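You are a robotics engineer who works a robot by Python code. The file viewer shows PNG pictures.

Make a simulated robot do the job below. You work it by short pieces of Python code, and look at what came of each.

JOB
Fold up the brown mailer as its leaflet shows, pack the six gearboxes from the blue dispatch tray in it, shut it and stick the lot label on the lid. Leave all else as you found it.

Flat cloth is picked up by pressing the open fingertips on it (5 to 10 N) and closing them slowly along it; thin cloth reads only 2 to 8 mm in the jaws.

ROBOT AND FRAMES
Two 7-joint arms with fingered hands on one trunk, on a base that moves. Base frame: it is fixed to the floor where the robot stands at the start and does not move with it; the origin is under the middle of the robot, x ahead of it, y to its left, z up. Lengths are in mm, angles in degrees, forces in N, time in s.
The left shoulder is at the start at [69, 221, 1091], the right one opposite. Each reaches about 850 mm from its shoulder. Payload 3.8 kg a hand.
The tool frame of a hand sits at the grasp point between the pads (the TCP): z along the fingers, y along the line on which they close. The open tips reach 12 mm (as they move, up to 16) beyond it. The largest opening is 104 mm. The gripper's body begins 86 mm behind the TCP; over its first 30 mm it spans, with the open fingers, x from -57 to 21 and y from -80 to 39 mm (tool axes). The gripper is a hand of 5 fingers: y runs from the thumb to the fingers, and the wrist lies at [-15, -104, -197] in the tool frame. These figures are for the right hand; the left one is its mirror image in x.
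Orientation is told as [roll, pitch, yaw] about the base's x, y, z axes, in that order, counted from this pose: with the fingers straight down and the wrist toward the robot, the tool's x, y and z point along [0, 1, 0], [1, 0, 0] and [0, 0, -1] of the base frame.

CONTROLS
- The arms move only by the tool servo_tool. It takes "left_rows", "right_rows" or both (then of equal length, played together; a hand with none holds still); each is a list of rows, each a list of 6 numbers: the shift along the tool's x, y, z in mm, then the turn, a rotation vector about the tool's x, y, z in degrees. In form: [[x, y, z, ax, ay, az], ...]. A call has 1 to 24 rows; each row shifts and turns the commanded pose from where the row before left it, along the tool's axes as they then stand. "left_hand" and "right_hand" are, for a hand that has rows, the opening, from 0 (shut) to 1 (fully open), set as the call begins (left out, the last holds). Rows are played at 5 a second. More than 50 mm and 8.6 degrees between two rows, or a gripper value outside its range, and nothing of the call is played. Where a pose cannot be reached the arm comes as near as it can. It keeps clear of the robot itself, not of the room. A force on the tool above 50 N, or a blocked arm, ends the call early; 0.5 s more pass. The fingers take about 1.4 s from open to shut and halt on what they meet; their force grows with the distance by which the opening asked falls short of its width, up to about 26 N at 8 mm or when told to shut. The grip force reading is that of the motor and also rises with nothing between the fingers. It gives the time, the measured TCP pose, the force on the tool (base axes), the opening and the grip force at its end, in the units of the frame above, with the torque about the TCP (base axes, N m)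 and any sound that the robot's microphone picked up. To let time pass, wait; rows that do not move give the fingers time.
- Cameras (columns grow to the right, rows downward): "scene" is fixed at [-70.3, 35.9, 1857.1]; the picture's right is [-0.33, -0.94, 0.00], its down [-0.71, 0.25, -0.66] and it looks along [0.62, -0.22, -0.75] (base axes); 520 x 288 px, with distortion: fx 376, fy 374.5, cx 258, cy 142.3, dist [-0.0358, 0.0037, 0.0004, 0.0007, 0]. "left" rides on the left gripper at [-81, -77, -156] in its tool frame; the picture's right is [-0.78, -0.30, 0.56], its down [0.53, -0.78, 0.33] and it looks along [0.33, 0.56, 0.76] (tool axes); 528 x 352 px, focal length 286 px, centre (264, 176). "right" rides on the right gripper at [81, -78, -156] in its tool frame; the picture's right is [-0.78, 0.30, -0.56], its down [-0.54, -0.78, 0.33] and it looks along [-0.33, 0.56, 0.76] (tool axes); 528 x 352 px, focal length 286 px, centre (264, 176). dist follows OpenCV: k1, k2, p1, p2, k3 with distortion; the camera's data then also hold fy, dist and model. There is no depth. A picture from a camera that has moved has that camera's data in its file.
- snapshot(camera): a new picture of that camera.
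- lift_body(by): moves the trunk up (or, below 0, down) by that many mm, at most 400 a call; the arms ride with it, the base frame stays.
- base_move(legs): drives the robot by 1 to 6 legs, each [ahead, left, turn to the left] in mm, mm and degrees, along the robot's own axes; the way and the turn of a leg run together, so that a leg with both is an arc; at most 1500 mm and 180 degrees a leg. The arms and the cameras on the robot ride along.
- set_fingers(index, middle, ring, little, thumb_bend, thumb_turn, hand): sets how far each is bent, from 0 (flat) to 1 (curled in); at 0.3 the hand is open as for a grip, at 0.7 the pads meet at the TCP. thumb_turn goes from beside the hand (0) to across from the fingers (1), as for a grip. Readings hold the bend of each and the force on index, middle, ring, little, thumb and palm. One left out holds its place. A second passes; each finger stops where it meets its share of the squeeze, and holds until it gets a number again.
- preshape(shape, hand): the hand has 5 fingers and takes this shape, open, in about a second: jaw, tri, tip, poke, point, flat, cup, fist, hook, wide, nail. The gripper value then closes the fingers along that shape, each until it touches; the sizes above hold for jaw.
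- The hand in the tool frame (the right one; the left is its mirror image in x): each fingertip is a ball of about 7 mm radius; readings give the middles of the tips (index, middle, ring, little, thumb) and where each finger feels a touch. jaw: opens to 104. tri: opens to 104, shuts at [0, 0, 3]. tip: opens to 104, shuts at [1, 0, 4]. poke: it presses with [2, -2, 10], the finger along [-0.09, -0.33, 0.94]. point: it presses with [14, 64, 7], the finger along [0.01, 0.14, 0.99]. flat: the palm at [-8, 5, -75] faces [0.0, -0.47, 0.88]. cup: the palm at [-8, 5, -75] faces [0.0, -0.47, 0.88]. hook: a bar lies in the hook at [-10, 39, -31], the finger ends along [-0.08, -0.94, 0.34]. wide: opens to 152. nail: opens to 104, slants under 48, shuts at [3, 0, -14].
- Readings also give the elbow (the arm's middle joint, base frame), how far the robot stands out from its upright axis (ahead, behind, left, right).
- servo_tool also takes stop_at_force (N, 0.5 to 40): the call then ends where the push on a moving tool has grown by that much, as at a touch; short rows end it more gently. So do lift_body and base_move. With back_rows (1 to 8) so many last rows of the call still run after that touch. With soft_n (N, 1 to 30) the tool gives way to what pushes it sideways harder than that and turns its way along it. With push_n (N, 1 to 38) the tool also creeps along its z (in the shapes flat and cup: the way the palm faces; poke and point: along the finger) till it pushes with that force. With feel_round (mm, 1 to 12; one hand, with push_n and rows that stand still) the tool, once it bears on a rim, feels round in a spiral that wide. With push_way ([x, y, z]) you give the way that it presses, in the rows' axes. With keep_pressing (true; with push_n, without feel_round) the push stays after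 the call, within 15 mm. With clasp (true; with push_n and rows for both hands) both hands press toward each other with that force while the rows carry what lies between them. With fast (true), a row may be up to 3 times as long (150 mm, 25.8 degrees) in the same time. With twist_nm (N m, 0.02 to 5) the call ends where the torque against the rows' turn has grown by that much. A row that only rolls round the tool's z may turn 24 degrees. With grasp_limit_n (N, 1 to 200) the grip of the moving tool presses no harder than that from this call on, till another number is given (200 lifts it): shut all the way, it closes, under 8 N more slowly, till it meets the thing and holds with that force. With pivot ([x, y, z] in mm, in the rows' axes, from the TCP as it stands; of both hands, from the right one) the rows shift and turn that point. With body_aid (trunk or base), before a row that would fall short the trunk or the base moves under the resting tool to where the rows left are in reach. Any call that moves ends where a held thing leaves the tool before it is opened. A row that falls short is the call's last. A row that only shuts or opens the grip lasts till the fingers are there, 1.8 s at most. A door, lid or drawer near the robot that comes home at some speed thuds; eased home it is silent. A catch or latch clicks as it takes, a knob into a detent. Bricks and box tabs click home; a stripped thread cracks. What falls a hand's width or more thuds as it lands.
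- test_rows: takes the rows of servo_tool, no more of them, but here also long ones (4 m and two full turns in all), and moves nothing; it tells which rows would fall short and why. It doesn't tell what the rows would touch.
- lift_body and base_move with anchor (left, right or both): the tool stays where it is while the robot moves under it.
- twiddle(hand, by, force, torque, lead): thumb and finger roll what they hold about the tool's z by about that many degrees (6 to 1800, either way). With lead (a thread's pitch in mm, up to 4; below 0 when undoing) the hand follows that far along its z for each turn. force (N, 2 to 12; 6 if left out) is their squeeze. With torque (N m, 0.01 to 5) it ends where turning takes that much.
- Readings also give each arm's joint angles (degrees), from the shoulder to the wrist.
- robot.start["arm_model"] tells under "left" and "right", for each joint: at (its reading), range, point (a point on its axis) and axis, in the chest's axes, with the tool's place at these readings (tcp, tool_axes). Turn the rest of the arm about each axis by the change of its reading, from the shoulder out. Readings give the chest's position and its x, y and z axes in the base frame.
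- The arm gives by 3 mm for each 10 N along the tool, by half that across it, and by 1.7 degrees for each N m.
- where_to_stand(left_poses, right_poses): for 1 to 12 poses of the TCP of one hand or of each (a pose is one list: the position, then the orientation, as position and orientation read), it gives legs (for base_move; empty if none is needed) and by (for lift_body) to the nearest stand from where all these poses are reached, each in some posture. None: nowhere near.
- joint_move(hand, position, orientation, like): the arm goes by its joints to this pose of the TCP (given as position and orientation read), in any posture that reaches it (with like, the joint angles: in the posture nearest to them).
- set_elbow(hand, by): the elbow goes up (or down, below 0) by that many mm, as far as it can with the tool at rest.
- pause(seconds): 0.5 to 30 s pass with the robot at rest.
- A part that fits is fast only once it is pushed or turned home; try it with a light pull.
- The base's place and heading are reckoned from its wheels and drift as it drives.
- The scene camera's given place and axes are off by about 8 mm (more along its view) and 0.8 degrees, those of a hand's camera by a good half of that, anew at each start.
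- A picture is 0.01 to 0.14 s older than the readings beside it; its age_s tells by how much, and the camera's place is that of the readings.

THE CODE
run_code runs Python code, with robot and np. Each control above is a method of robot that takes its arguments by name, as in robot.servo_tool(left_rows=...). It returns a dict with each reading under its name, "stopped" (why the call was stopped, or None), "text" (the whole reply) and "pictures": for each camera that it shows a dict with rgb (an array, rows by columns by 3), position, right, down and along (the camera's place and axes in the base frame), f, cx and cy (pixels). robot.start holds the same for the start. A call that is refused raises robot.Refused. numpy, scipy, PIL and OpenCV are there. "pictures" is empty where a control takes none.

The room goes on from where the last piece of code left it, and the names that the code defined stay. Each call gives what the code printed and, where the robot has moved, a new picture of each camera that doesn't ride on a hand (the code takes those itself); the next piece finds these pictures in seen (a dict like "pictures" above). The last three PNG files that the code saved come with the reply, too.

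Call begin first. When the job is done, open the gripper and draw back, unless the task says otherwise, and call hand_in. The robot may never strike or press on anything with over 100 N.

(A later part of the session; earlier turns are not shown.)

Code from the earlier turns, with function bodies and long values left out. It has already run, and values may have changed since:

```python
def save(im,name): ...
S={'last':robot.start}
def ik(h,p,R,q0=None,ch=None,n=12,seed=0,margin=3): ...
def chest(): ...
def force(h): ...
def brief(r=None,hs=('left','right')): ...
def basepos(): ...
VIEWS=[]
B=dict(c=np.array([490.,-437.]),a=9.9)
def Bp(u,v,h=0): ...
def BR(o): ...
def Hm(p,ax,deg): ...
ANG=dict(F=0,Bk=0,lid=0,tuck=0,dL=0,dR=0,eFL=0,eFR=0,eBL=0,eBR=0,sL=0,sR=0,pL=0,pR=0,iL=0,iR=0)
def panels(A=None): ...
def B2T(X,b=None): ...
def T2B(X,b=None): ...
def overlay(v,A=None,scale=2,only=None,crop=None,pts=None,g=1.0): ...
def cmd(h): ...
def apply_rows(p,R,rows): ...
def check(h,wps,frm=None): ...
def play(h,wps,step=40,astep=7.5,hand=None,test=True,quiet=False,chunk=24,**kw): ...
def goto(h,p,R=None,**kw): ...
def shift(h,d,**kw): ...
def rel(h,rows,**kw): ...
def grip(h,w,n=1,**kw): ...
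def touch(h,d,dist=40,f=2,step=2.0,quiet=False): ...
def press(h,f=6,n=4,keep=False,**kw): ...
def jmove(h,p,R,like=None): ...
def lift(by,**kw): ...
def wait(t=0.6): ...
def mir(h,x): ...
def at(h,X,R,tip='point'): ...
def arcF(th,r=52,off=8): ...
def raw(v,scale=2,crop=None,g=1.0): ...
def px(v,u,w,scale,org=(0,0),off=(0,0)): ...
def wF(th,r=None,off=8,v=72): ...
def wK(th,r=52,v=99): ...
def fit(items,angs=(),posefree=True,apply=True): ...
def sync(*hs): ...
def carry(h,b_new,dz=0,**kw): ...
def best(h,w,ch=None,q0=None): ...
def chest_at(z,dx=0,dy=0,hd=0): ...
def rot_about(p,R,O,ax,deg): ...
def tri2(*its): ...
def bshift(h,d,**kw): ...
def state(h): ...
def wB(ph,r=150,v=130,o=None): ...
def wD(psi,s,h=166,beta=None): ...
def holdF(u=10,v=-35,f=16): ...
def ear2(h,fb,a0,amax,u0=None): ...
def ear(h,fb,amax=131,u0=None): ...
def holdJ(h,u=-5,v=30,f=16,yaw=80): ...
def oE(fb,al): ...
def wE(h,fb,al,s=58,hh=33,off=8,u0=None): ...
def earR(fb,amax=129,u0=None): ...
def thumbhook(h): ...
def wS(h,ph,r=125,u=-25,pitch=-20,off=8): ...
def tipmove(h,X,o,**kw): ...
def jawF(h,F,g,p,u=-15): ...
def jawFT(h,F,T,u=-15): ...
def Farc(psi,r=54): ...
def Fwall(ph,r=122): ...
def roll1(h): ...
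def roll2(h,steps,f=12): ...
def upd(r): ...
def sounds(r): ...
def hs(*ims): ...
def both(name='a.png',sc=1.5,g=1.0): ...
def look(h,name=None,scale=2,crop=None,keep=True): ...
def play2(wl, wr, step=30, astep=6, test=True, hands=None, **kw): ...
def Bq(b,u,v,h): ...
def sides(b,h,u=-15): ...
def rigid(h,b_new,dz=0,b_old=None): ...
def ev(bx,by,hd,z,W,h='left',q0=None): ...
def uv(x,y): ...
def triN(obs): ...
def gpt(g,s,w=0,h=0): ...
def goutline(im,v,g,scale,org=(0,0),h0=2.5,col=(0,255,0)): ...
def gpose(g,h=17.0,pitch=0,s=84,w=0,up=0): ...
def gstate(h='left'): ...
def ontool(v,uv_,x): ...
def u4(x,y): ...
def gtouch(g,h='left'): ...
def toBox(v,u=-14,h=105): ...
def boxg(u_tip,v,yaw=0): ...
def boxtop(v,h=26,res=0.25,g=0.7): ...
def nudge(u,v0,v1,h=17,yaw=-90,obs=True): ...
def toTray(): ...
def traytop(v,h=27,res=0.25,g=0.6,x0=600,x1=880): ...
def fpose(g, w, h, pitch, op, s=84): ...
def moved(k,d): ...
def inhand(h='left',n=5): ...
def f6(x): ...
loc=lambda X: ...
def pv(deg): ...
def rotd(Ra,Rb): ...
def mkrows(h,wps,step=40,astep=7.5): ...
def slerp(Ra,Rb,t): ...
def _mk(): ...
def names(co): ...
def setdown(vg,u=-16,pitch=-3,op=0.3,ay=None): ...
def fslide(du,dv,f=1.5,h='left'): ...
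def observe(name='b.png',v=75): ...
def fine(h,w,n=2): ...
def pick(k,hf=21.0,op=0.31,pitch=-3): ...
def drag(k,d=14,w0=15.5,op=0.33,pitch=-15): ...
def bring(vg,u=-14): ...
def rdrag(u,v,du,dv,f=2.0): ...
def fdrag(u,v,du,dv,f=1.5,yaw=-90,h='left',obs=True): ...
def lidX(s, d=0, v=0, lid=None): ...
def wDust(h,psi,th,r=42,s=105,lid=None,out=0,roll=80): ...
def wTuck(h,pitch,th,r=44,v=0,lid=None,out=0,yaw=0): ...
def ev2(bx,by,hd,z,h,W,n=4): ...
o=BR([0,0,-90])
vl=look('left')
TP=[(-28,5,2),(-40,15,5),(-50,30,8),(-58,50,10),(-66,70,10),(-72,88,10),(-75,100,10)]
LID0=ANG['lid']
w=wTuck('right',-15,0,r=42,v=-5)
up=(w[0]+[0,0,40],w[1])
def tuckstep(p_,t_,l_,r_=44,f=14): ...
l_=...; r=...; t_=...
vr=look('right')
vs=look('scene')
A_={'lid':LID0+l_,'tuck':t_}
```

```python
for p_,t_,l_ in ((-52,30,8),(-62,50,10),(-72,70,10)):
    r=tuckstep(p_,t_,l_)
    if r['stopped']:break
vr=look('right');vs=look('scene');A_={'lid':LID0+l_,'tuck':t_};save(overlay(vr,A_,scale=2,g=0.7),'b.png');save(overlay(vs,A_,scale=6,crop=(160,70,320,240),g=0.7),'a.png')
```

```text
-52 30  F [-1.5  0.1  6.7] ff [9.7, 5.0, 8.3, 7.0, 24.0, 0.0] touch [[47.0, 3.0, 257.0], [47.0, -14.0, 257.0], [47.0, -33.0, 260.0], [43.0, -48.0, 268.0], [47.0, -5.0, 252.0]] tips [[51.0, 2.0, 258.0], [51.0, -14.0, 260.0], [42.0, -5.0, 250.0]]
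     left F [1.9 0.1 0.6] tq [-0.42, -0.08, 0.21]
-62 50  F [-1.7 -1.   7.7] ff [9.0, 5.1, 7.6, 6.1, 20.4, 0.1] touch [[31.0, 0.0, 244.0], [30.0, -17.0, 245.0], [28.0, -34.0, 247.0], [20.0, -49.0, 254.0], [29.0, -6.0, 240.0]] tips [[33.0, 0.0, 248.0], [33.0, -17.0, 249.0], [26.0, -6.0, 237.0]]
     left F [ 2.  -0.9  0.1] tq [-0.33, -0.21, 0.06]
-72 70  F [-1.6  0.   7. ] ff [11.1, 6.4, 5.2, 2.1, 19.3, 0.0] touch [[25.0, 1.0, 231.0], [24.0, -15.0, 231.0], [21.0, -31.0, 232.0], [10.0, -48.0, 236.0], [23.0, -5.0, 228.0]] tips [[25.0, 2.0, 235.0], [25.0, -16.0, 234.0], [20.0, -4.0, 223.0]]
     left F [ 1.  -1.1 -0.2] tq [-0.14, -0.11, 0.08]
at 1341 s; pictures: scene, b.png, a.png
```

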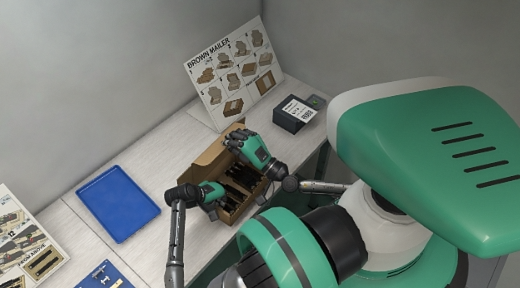

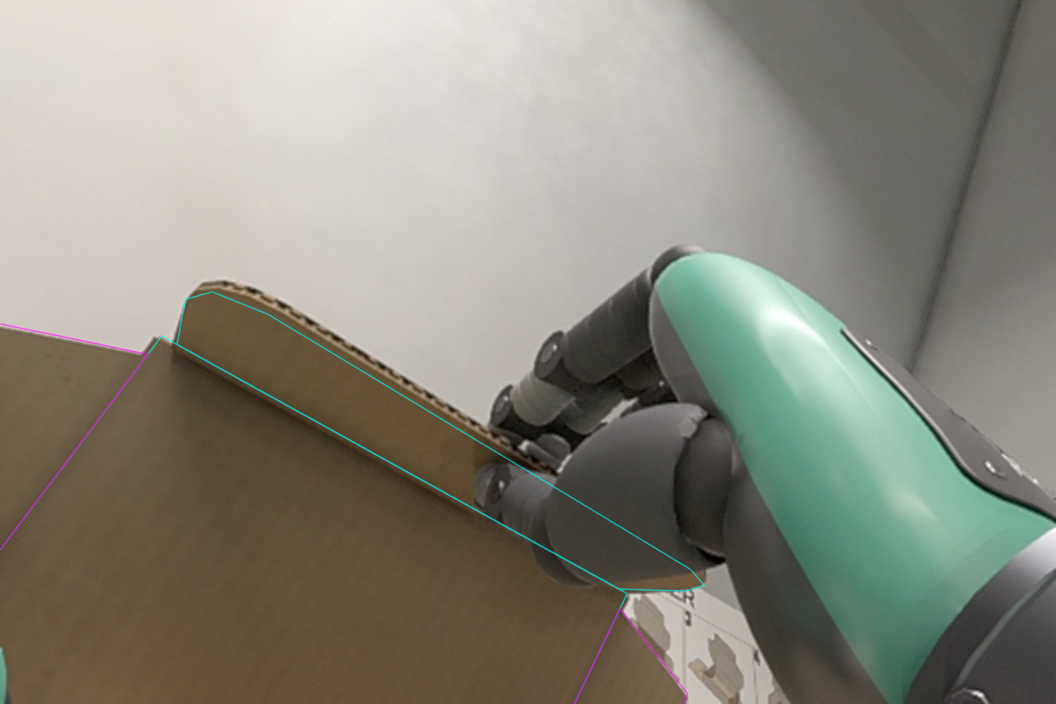

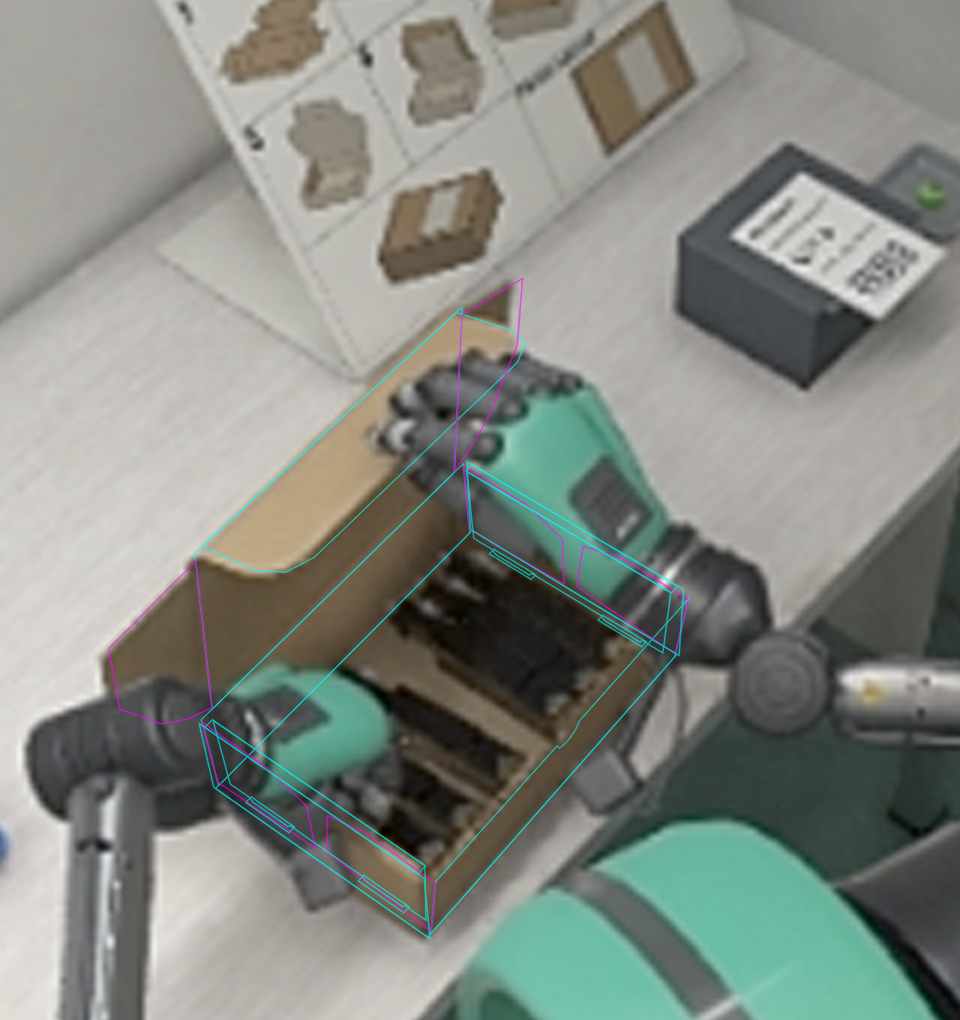

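```python
for p_,t_,l_ in ((-78,88,10),(-80,104,10)):
    r=tuckstep(p_,t_,l_)
    if r['stopped']:break
vr=look('right');vs=look('scene');A_={'lid':LID0+l_,'tuck':t_-6};save(overlay(vr,A_,scale=2,g=0.7),'b.png');save(overlay(vs,A_,scale=6,crop=(160,70,320,240),g=0.7),'a.png')
```

```text
-78 88  F [-1.5  2.   5.2] ff [15.2, 6.8, 3.0, 0.9, 20.1, 0.1] touch [[24.0, -2.0, 218.0], [21.0, -16.0, 217.0], [19.0, -31.0, 217.0], [6.0, -47.0, 218.0], [21.0, -4.0, 215.0]] tips [[23.0, -2.0, 222.0], [22.0, -15.0, 222.0], [19.0, -4.0, 211.0]]
     left F [ 1.1 -0.3  0.5] tq [-0.13, -0.17, 0.08]
-80 104  F [-1.   0.7  8.2] ff [15.5, 11.3, 2.1, 0.2, 20.8, 0.1] touch [[27.0, 1.0, 209.0], [31.0, -20.0, 209.0], [21.0, -31.0, 207.0], None, [21.0, -4.0, 203.0]] tips [[27.0, 1.0, 211.0], [26.0, -16.0, 213.0], [23.0, -4.0, 198.0]]
     left F [ 1.7 -2.   0.6] tq [0.02, -0.3, -0.04]
at 1344 s; pictures: scene, b.png, a.png
```

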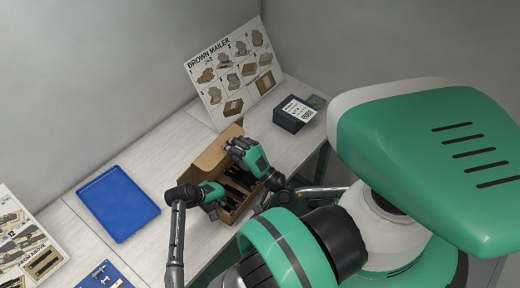

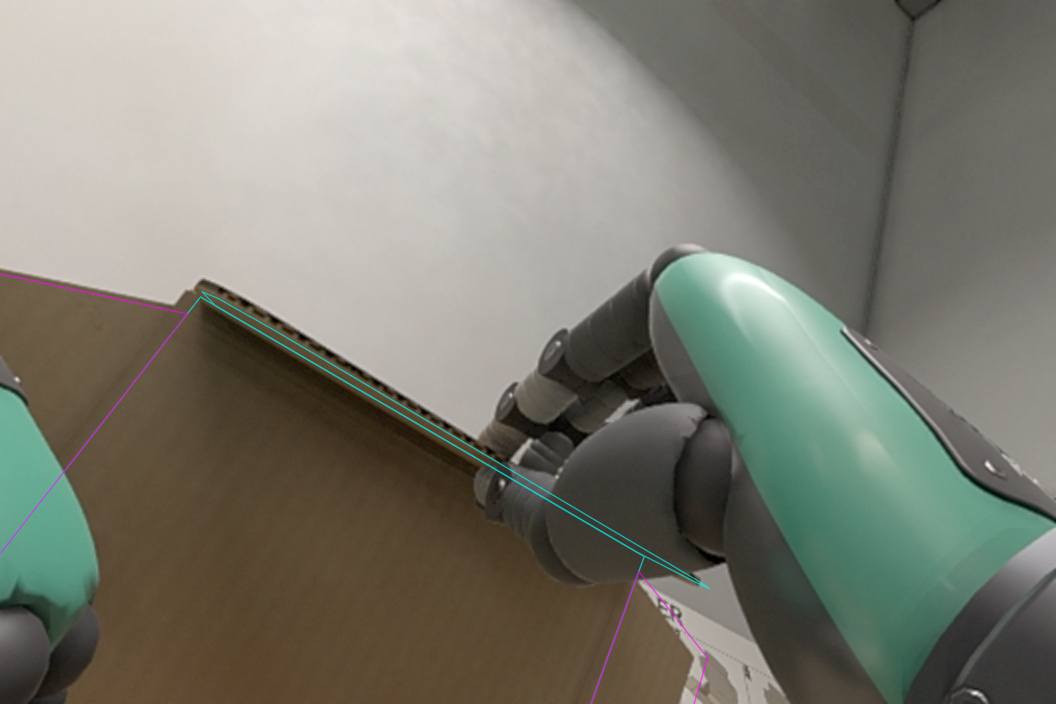

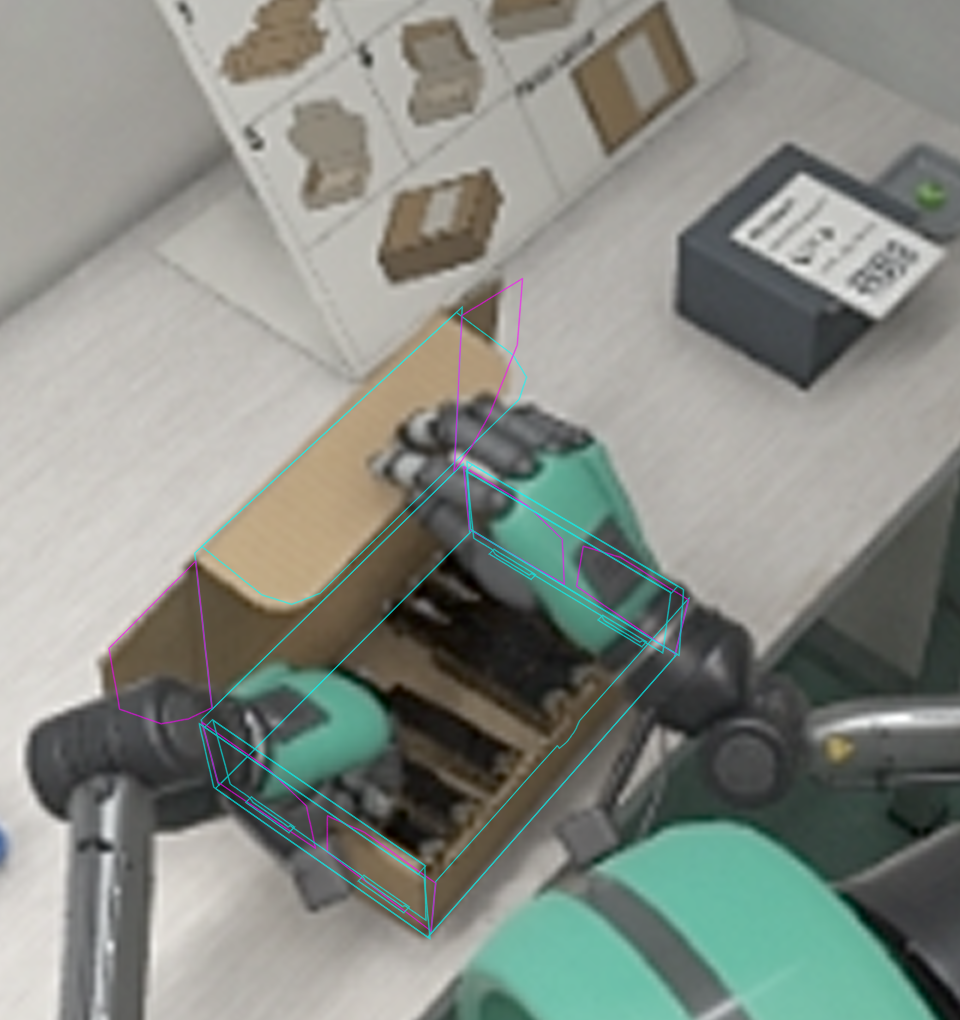

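```python
for p_,t_,l_ in ((-75,85,7),(-68,70,4)):
    r=tuckstep(p_,t_,l_)
grip('right',0.4,4);sync('right');p,R=cmd('right')
play('right',[(p-R[:,2]*50,R)],quiet=True,step=15)
play('right',[(Bp(-60,-120,260),BR([0,-35,25])),(Bp(-20,-200,200),BR([0,0,60]))],quiet=True,hand=0)
grip('left',0.3,3);sync('left');shift('left',[0,0,60],quiet=True,step=15)
play('left',[(Bp(-20,200,200),BR([0,0,-60]))],quiet=True,hand=0);sync()
ANG.update(tuck=67,lid=LID0+3)
vl,vr=both(g=0.7);save(overlay(vl,scale=3,g=0.7),'a.png');save(overlay(vr,scale=3,g=0.7),'b.png')
```

```text
-75 85  F [-0.1  1.1  3.2] ff [12.6, 7.4, 1.8, 2.1, 21.0, 0.0] touch [[34.0, 1.0, 220.0], [33.0, -14.0, 220.0], [28.0, -32.0, 220.0], [18.0, -47.0, 221.0], [29.0, -3.0, 219.0]] tips [[34.0, 0.0, 224.0], [33.0, -14.0, 225.0], [29.0, -4.0, 212.0]]
     left F [ 0.3 -1.8 -0.2] tq [-0.14, -0.14, -0.05]
-68 70  F [ 0.8  3.3 -1. ] ff [10.1, 6.2, 0.5, 4.8, 21.8, 0.0] touch [[43.0, -1.0, 230.0], [42.0, -16.0, 230.0], [39.0, -31.0, 232.0], [29.0, -47.0, 236.0], [41.0, -4.0, 228.0]] tips [[44.0, -1.0, 235.0], [44.0, -16.0, 235.0], [40.0, -5.0, 223.0]]
     left F [ 0.4 -2.2  2.2] tq [-0.22, -0.07, 0.05]
views 239 240
at 1361 s; pictures: scene, a.png, b.png
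```

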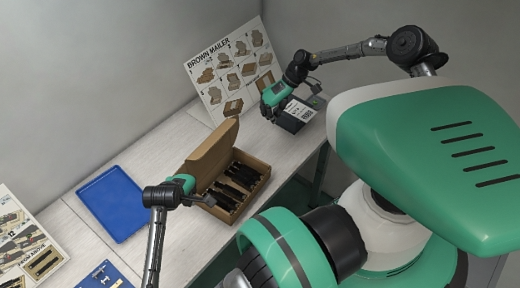

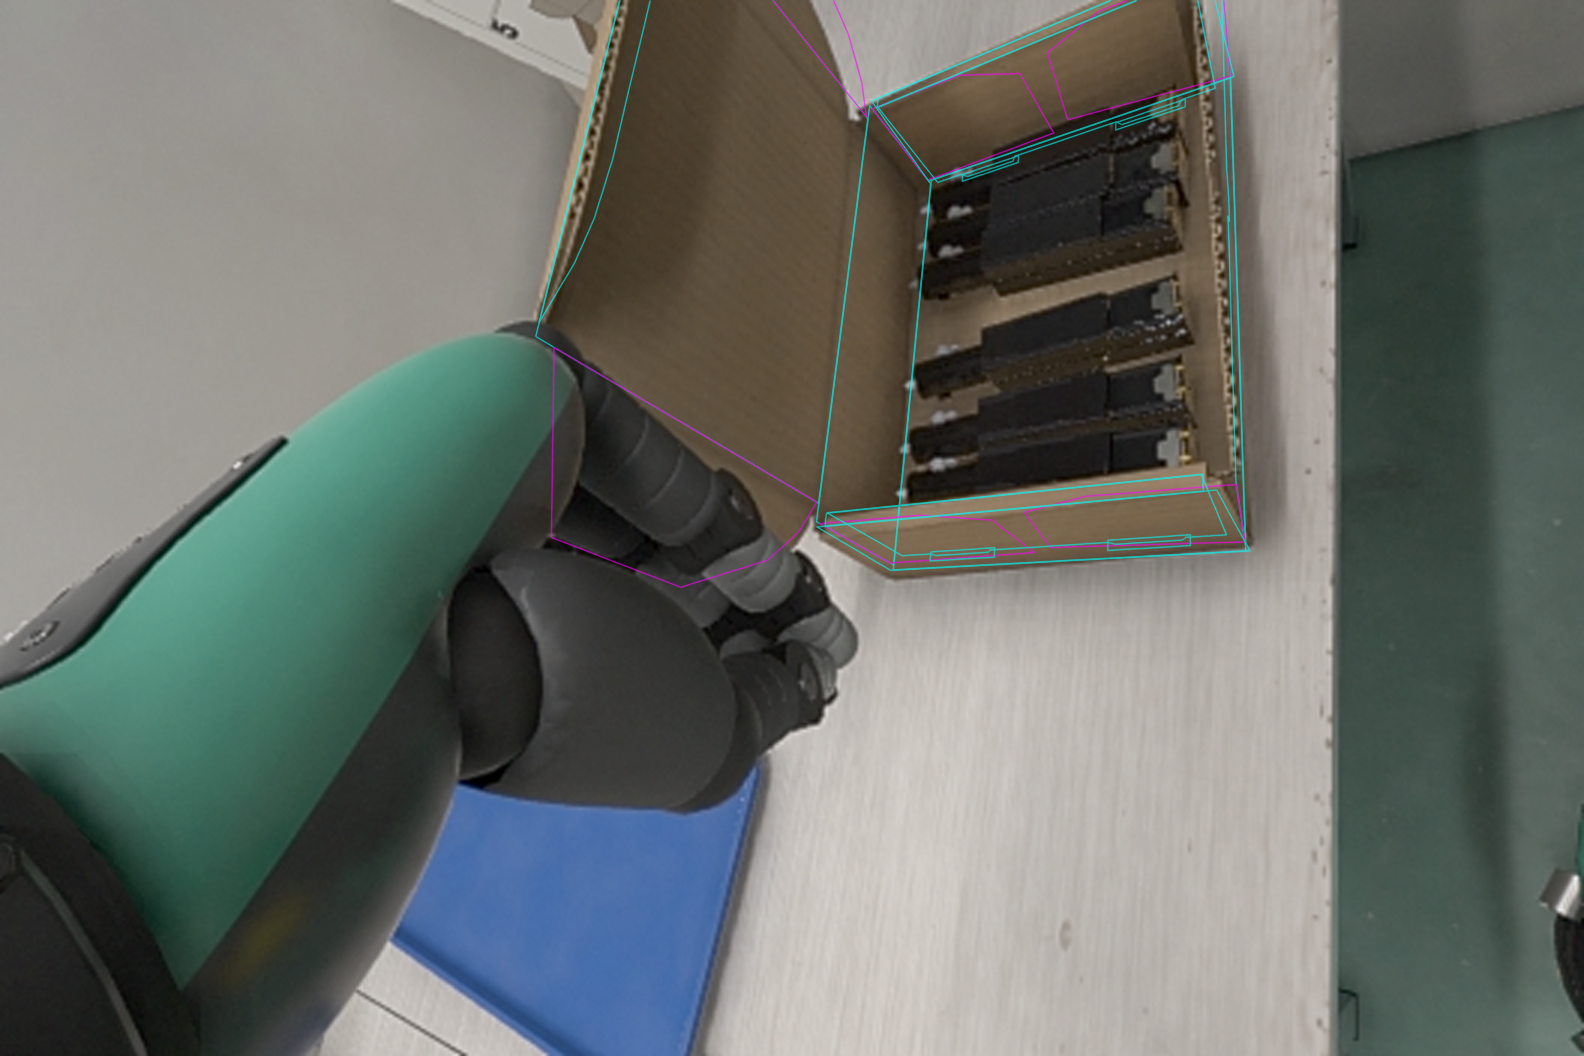

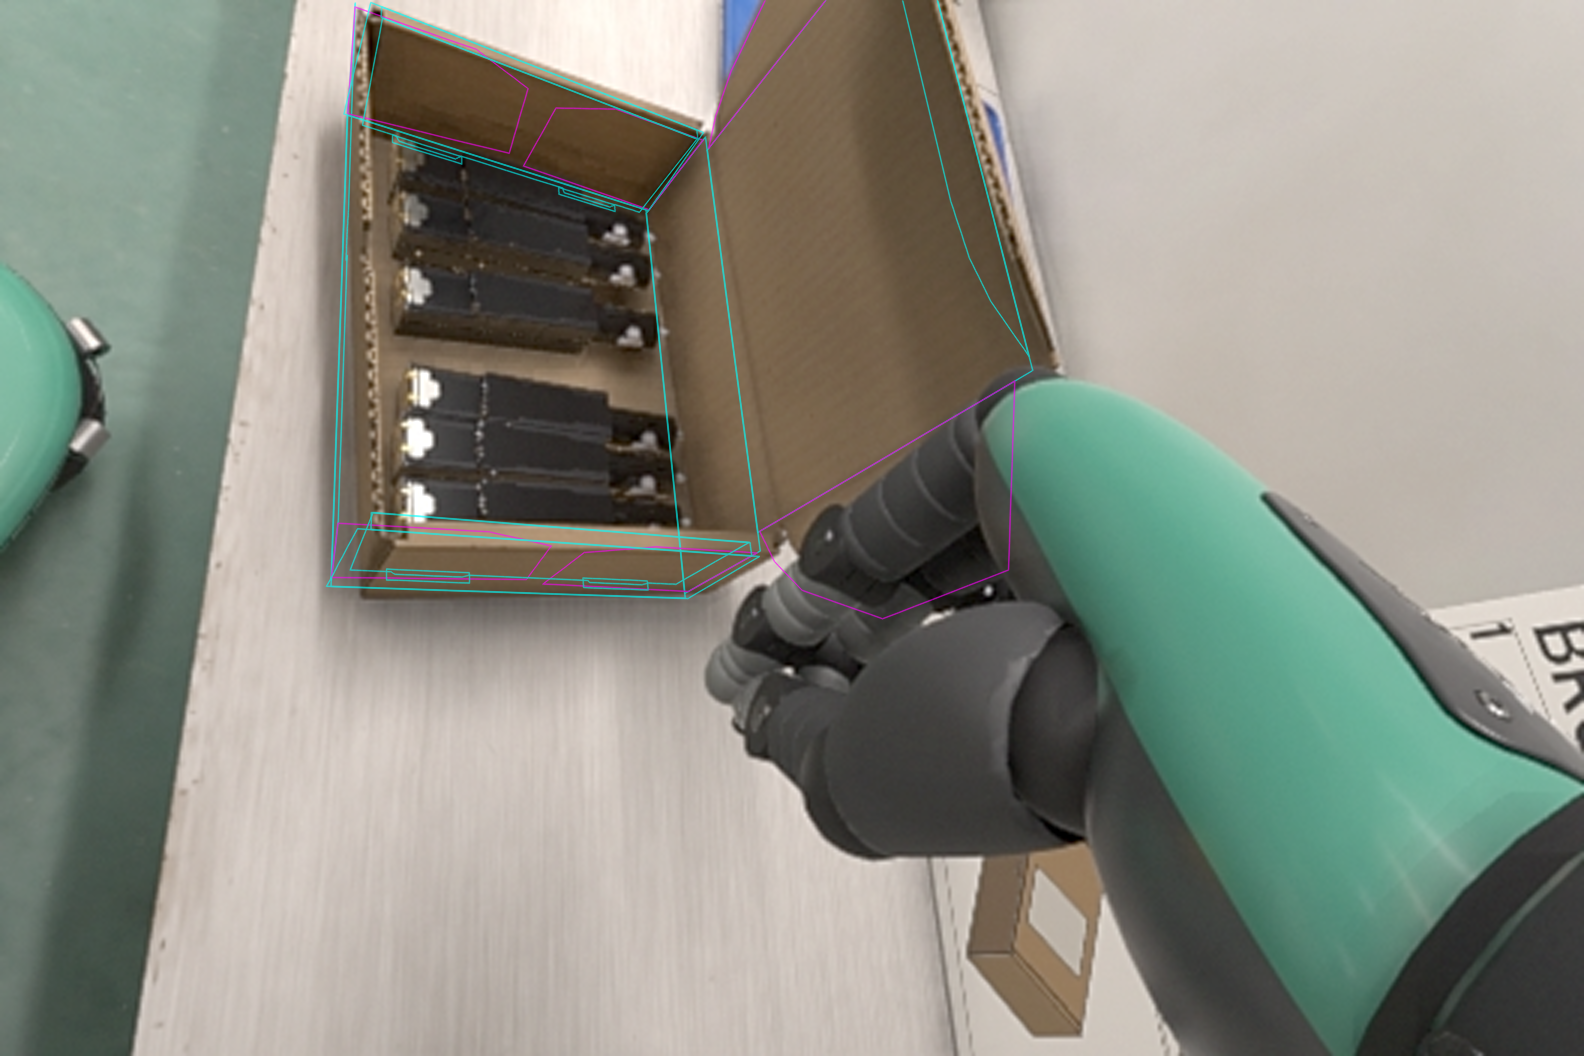

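```python
fit([(px(vl,1248,546,3),'sL',(-78,115)),(px(vl,893,579,3),'sL',(78,115)),(px(vl,818,531,3),'sL',(78,180)),(px(vl,853,113,3),'sR',(78,-180)),
     (px(vr,360,598,3),'sR',(-78,-115)),(px(vr,782,546,3),'sR',(78,-180)),(px(vr,392,543,3),'sR',(-78,-180)),(px(vr,703,122,3),'sL',(78,180)),(px(vr,1060,368,3),'lid',(292.5,-104)),(px(vr,379,535,3),'F',(-141,-112.5)),
     (px(vl,612,60,3),'tuck',((351.5,-79),(351.5,79))),(px(vr,955,50,3),'tuck',((351.5,-79),(351.5,79)))],('lid','F','tuck'))
LID0=ANG['lid']
for h in ('left','right'):
    w=wDust(h,15,0,r=110);print(h,T2B(w[0]).round(0),[(round(s_[0]),s_[1].round(0).tolist()) for s_ in ik(h,w[0],w[1],n=8)],S['last'][h+'_joint angles'])
```

```text
fit {'c': array([ 476.8, -430.5]), 'a': 5.999517161514621} {'lid': -1.4, 'F': 84.8, 'tuck': 64.5} res [2.1 1.  1.  0.4 0.6 1.1 0.7 1.5 1.3 0.1 1.3 1.4]
left [ 84. 218. 171.] [(40, [-22.0, 38.0, 2.0, 104.0, -13.0, 5.0, 132.0]), (40, [-13.0, 66.0, -26.0, 104.0, 89.0, 26.0, 52.0]), (40, [5.0, 74.0, -50.0, 104.0, -83.0, -35.0, -127.0]), (19, [-11.0, -4.0, 29.0, 104.0, 79.0, -41.0, 5.0])] [-4.9, 54.8, -0.9, 127.0, 60.0, -67.1, -6.1]
right [  84. -218.  171.] [] [110.0, 23.7, -146.1, 68.9, -3.1, 45.3, 89.1]
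at 1361 s; pictures: none, as the robot has not moved
```

```python
bp=basepos();print(bp)
for bx,by,hd,z in ((40,-338,-20,1280),(0,-380,0,1280),(20,-380,-3,1280),(20,-380,-3,1240),(-10,-385,4,1280)):
    print(bx,by,hd,z)
    for h in ('left','right'):
        print('  ',h,'dust',ev2(bx,by,hd,z,h,[wDust(h,15,0,r=95),wDust(h,15,0),wDust(h,45,25),wDust(h,65,65),wDust(h,70,105)]))
```

```text
[ -12.6 -319.   -20.2]
40 -338 -20 1280
   left dust [31, 31, 25, 32, 32]
   right dust [30, 28, 57, 36, 38]
0 -380 0 1280
   left dust [52, 52, 40, 34, 27]
   right dust [39, 42, 47, 39, 39]
20 -380 -3 1280
   left dust [46, 45, 35, 38, 30]
   right dust [38, 43, 45, 37, 38]
20 -380 -3 1240
   left dust [37, 37, 26, 31, 33]
   right dust [42, 42, 36, 29, 30]
-10 -385 4 1280
   left dust [58, 58, 40, 32, 25]
   right dust [42, 44, 46, 36, 39]
at 1361 s; pictures: none, as the robot has not moved
```

```python
w=(Bp(-40,-220,200),BR([0,0,45]));s_=ik('right',w[0],w[1],q0=np.array([37,45,-25,100,80,-85,-40.]),n=1);print(s_)
jmove('right',w[0],w[1],like=s_[0][1]);sync()
r=upd(robot.base_move(legs=[[37.6,-51.2,0],[0,0,20]],anchor='both'));print(r['stopped']);sync();brief();print(basepos(),chest()[0])
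play2([(Bp(-20,200,200),BR([0,0,-60]))],[(Bp(-20,-200,200),BR([0,0,60]))]);sync()
vl,vr=both(g=0.7);save(overlay(vl,scale=3,g=0.7),'a.png');save(overlay(vr,scale=3,g=0.7),'b.png')
```

```text
[(36.446008220426805, array([ 49.1,  29.7, -35.9,  74. ,  74.2, -78.6, -49.6]), array([  81.5, -728.4, 1124.8]))]
t=1364.7 stop=None
 right: p=[ 460.6 -653.3  980.6] o=[-0.2 -0.3 50.9] F=[-0.5 -0.4  0.5] w=0.1 g=25.4 ff=[0.0, 0.0, 0.1, 0.1, 0.0, 0.0] q=[ 49  30 -36  75  74 -78 -49]
None
t=1370.8 stop=None
 left: p=[ 438.3 -225.2  980.8] o=[  0.   -0.1 -55.7] F=[-0.1  0.3 -0.2] w=0.0 g=17.8 ff=[0.1, 0.0, 0.0, 0.0, 0.1, 0.1] q=[ 22  44 -24 114  64 -74 -20]
 right: p=[ 463.9 -645.7  980.4] o=[ 0.  -0.1 51.9] F=[-0.6 -0.4 -0.7] w=0.1 g=26.3 ff=[0.0, 0.1, 0.0, 0.0, 0.0, 0.0] q=[ 18  58 -17 106  79 -67 -30]
[   7.8 -380.5    0.6] [ -15.8 -381.1 1284.2]
views 241 242
at 1372 s; pictures: scene, a.png, b.png
```

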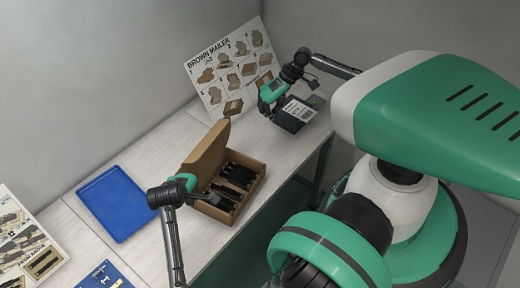

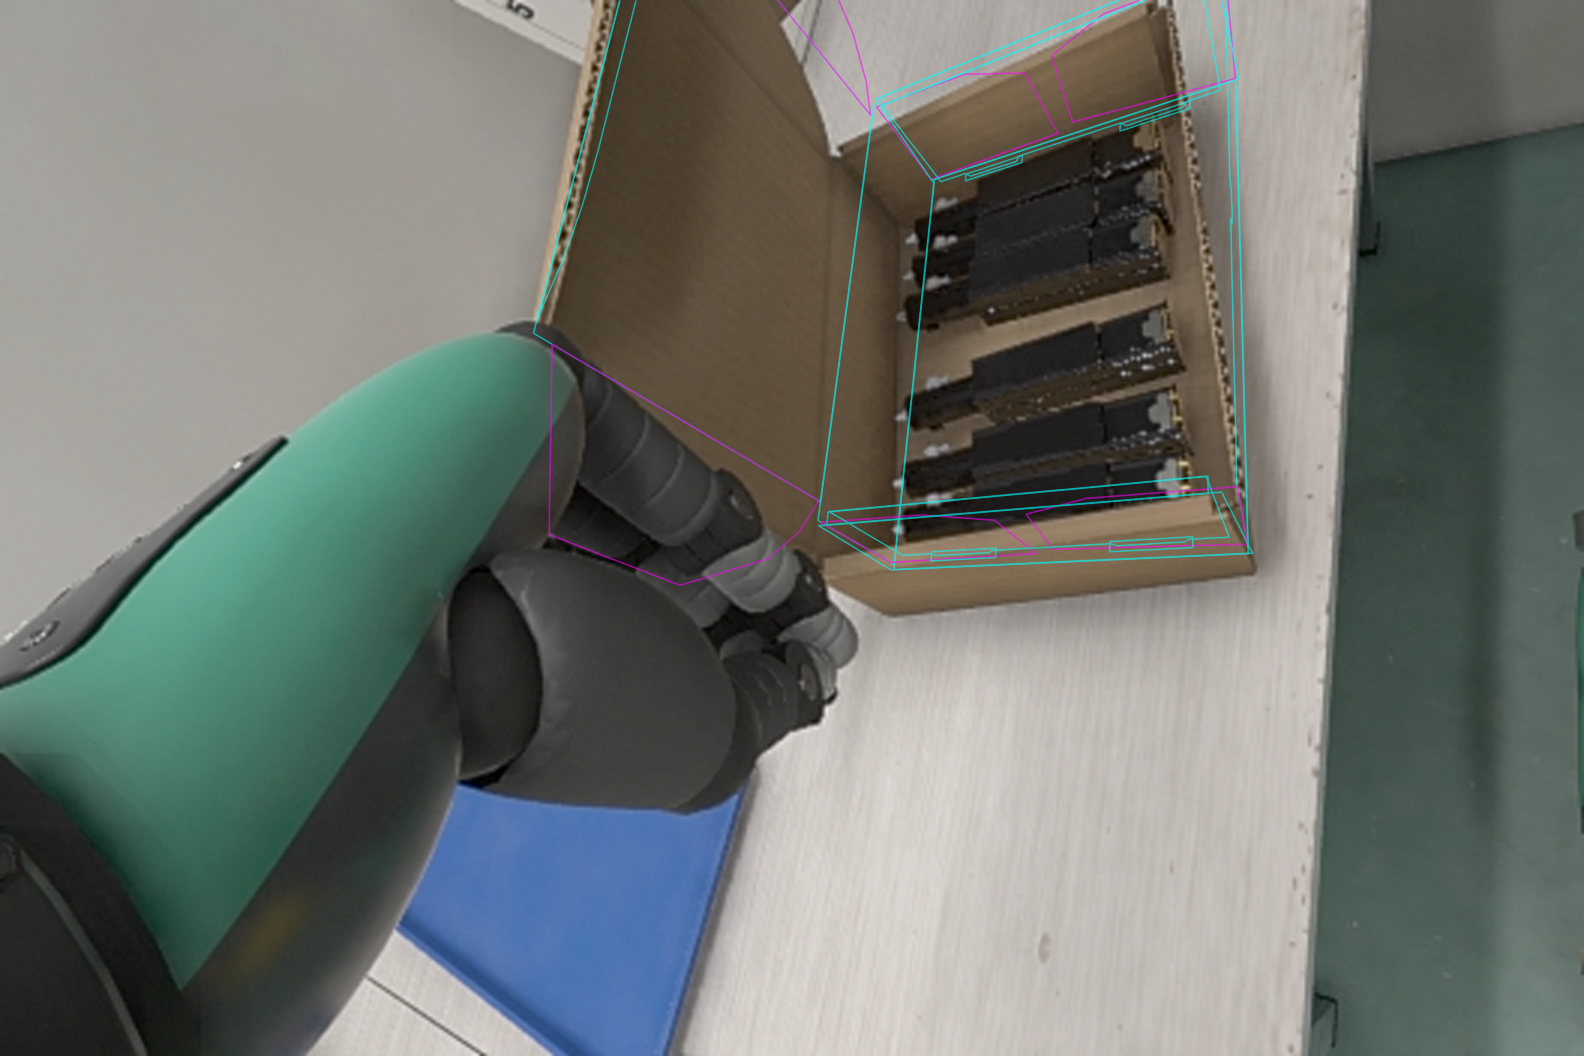

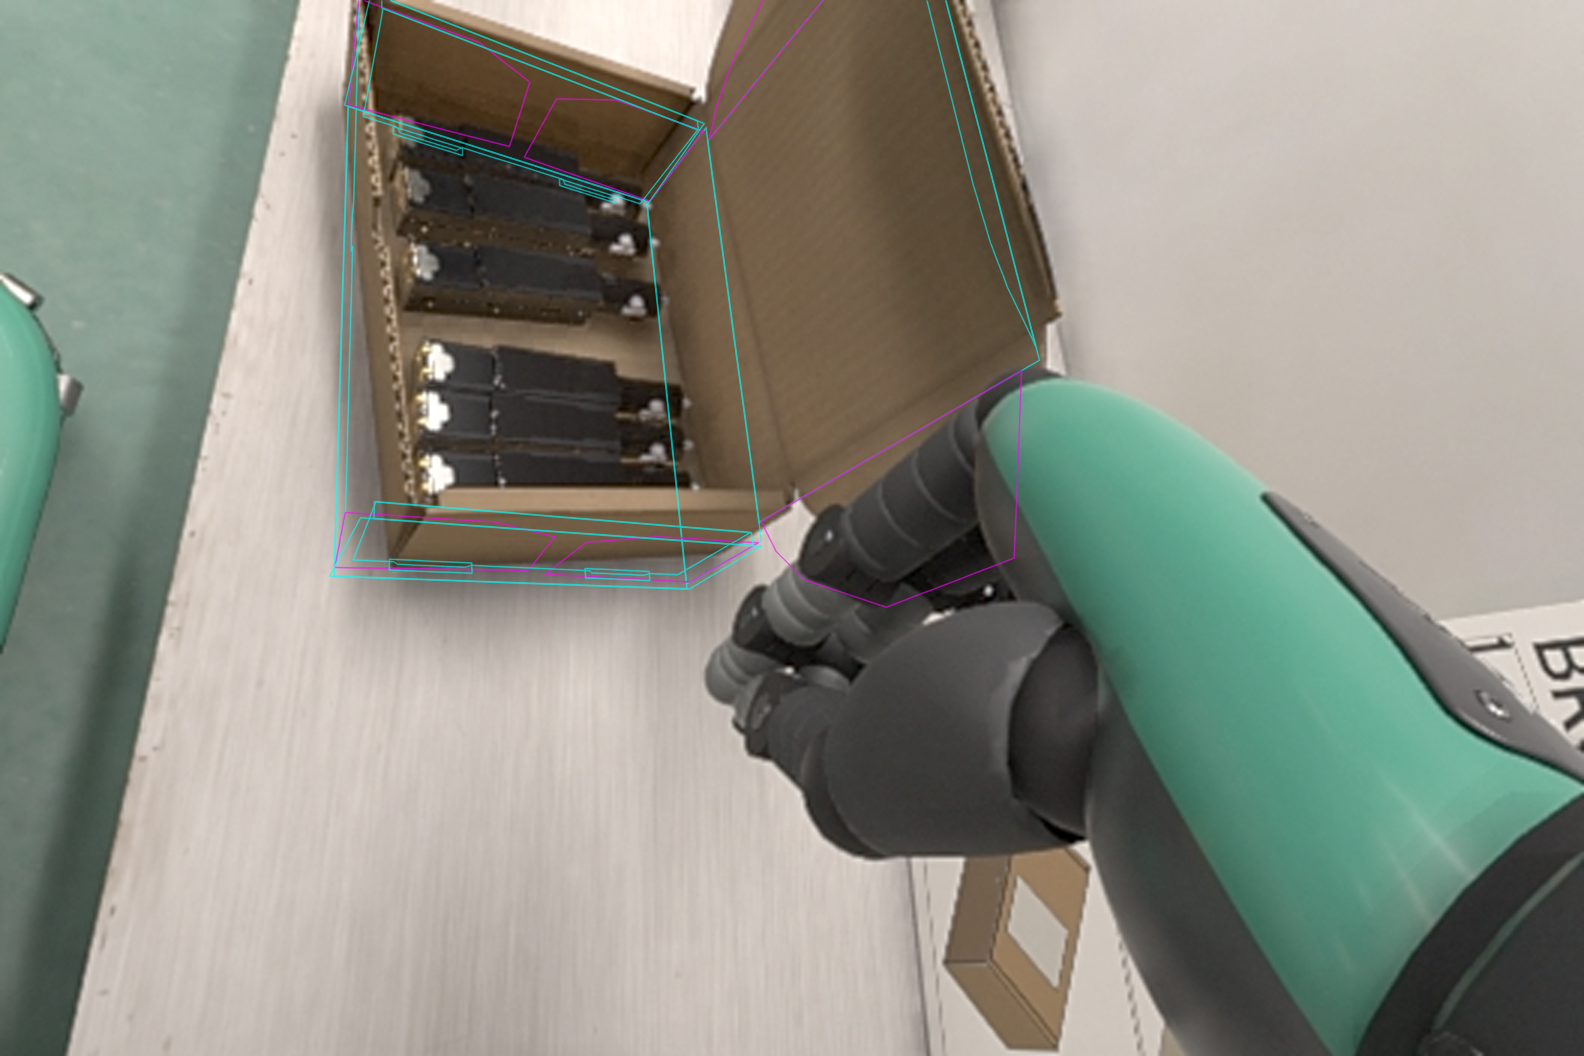

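```python
vs=look('scene');prev=[v_ for v_ in VIEWS[:-1] if v_['cam']=='scene'];print([v_['id'] for v_ in prev][-6:])
save(hs(overlay(vs,scale=4,crop=(150,10,350,240),g=0.7),raw(prev[-1],4,(150,10,350,240),g=0.7)),'a.png')
fit([(px(vl,1255,574,3),'sL',(-78,115)),(px(vl,891,616,3),'sL',(78,115)),(px(vl,822,579,3),'sL',(78,180)),(px(vl,838,147,3),'sR',(78,-180)),
     (px(vr,390,562,3),'sR',(-78,-115)),(px(vr,792,502,3),'sR',(78,-180)),(px(vr,423,507,3),'sR',(-78,-180)),(px(vr,695,88,3),'sL',(78,180)),(px(vr,1060,316,3),'lid',(292.5,-104)),(px(vr,411,500,3),'F',(-141,-112.5)),
     (px(vl,597,60,3),'tuck',((351.5,-79),(351.5,79))),(px(vr,975,50,3),'tuck',((351.5,-79),(351.5,79)))],('lid','F','tuck'))
save(overlay(vs,scale=6,crop=(160,70,320,240),g=0.7),'b.png')
```

```text
[131, 154, 199, 234, 236, 238]
fit {'c': array([ 484.3, -415.7]), 'a': 11.643371939168079} {'lid': -0.7, 'F': 84.4, 'tuck': 60.9} res [2.4 1.5 2.2 0.4 0.6 0.3 1.4 0.4 3.3 0.9 0.5 0.5]
at 1372 s; pictures: a.png, b.png
```

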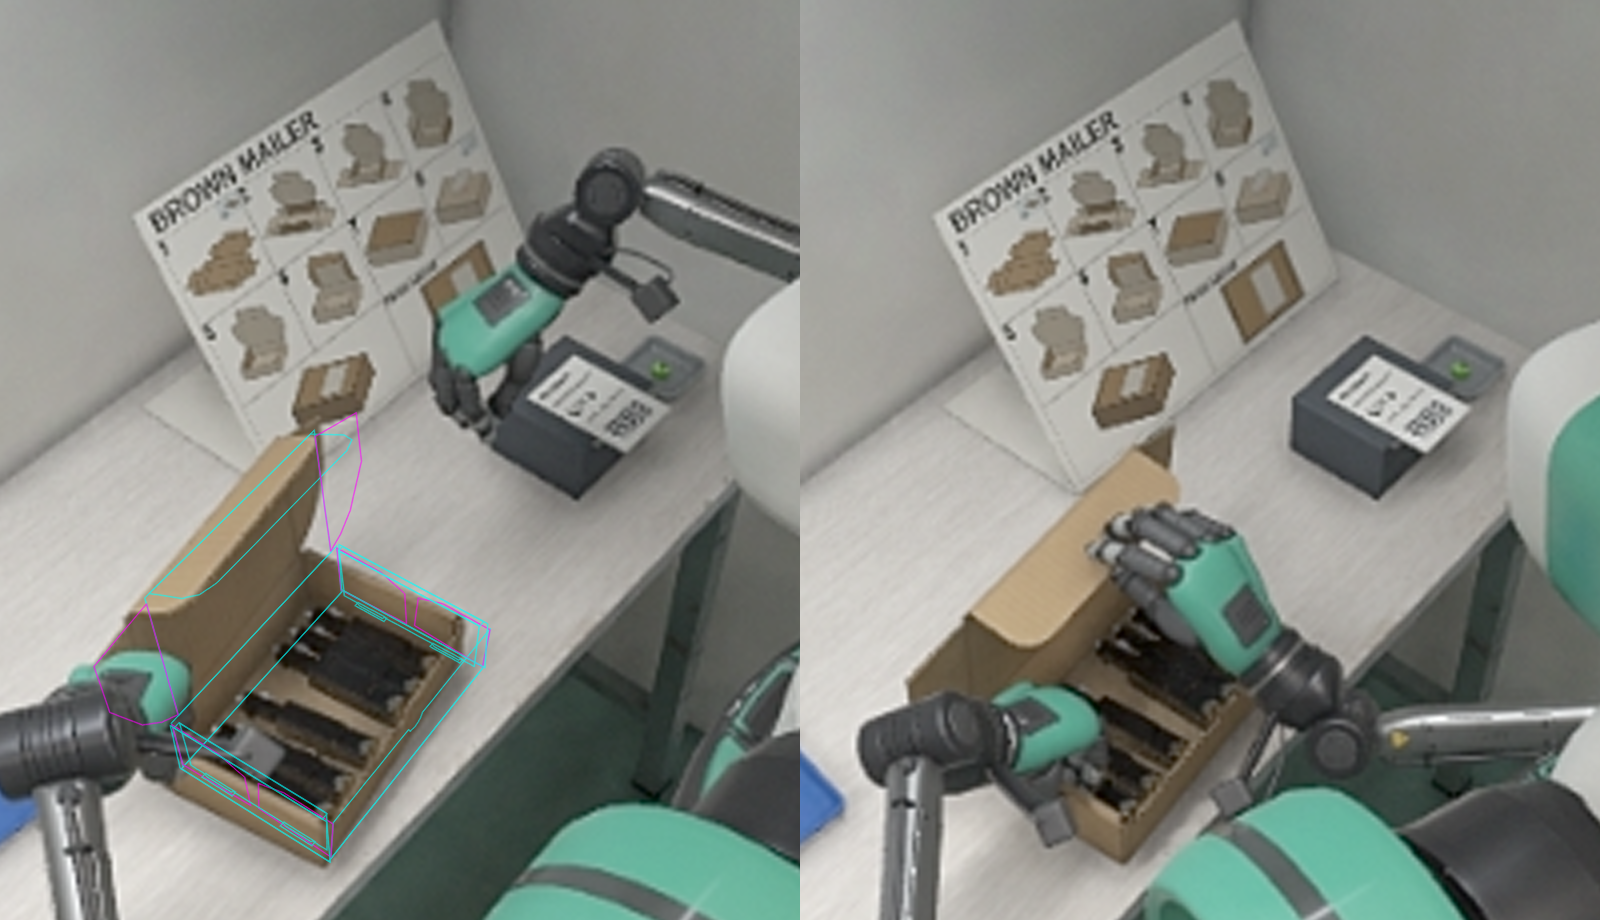

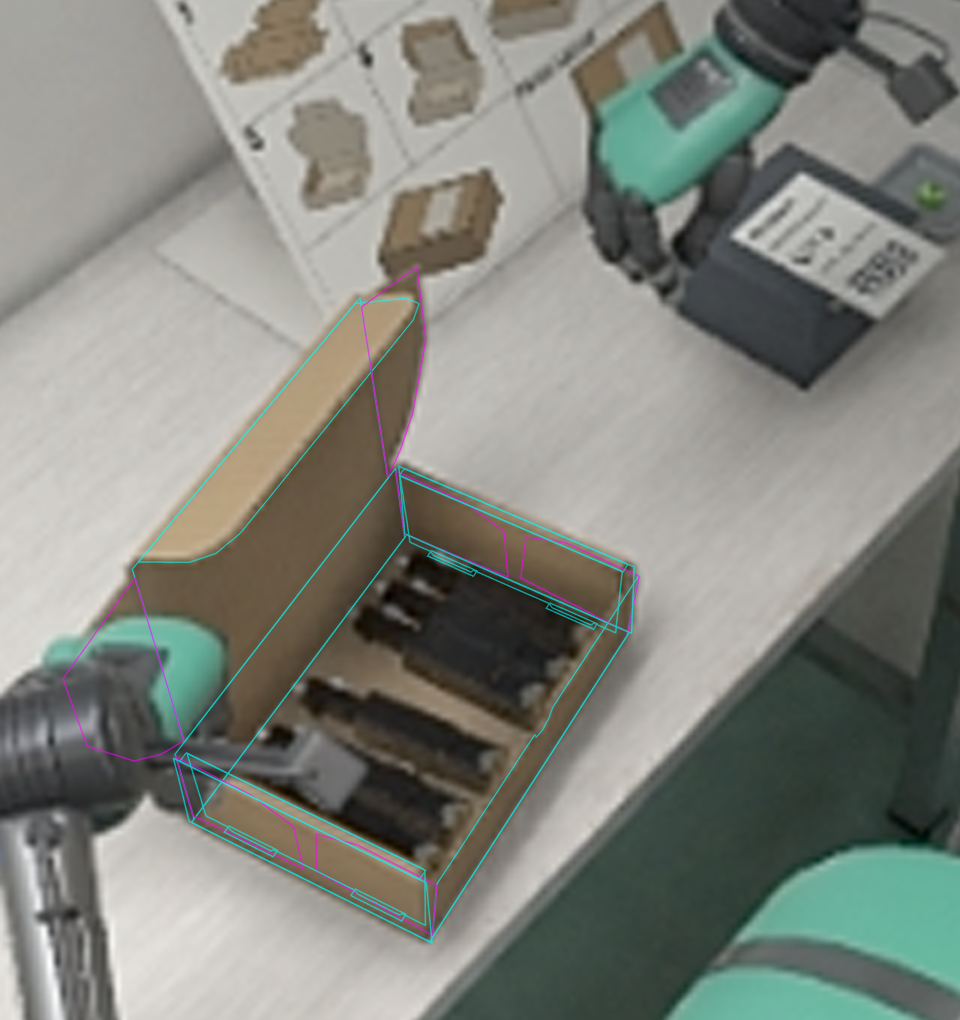

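```python
def slidebox(b_new,u=-30,hh=50,dz=0.5):
    wl,wr=sides(B,90,u)
    play2([(Bp(u-10,150,130),BR([0,0,-80])),wl[0]],[(Bp(u-10,-150,130),BR([0,0,80])),wr[0]],hands=(.3,.3),grasp_limit_n=14,step=20);fine('left',wl[0]);fine('right',wr[0])
    r=play2(*sides(B,hh,u),stop_at_force=4,step=6)
    if r['stopped']:return r
    play2(*[x*4 for x in sides(B,hh,u)],hands=(0,0),test=False);brief()
    Wl=[rigid('left',b_new,dz)];Wr=[rigid('right',b_new,dz)]
    r=play2(Wl,Wr,step=5,astep=1.5,stop_at_force=15);brief()
    if r['stopped']:return r
    B.update(c=b_new['c'].copy(),a=b_new['a'])
    play2([cmd('left')]*3,[cmd('right')]*3,hands=(.3,.3),test=False)
    play2(*sides(B,90,u),step=10);play2([(Bp(u-10,150,130),BR([0,0,-80])),(Bp(-30,200,200),BR([0,0,-60]))],[(Bp(u-10,-150,130),BR([0,0,80])),(Bp(-30,-200,200),BR([0,0,60]))],hands=(0,0));sync()
slidebox(dict(c=np.array([465.,-392.]),a=0.0))
vl,vr=both(g=0.7);save(overlay(vl,scale=3,g=0.7),'a.png');save(overlay(vr,scale=3,g=0.7),'b.png')
```

```text
t=1382.5 stop=None
 left: p=[ 432.1 -312.   828.1] o=[ -0.2  -0.2 -78.8] F=[ 0.6 -3.6 -0.7] w=6.2 g=14.0 ff=[6.8, 3.6, 2.3, 2.3, 11.5, 0.0] q=[ 25  28 -41  90  64 -65 -51]
 right: p=[ 478.3 -531.8  830.6] o=[ -0.3  -0.1 101.9] F=[-0.4  3.5 -0.4] w=5.6 g=13.5 ff=[7.9, 3.2, 1.1, 3.2, 12.1, 0.0] q=[ 37  28 -40  67  80 -80 -87]
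t=1385.2 stop=None
 left: p=[ 435.  -279.   830.6] o=[ -0.1  -0.2 -90.6] F=[-0.2 -3.5  0.3] w=5.8 g=14.0 ff=[6.9, 3.3, 2.5, 2.0, 11.5, 0.0] q=[ 28  30 -40  84  73 -72 -67]
 right: p=[ 435.  -503.2  831.1] o=[-0.3  0.  90.2] F=[0.9 1.6 3. ] w=5.2 g=13.6 ff=[8.1, 3.0, 1.0, 3.0, 12.7, 0.0] q=[ 26  34 -38  86  75 -71 -68]
views 244 245
at 1391 s; pictures: scene, a.png, b.png
```

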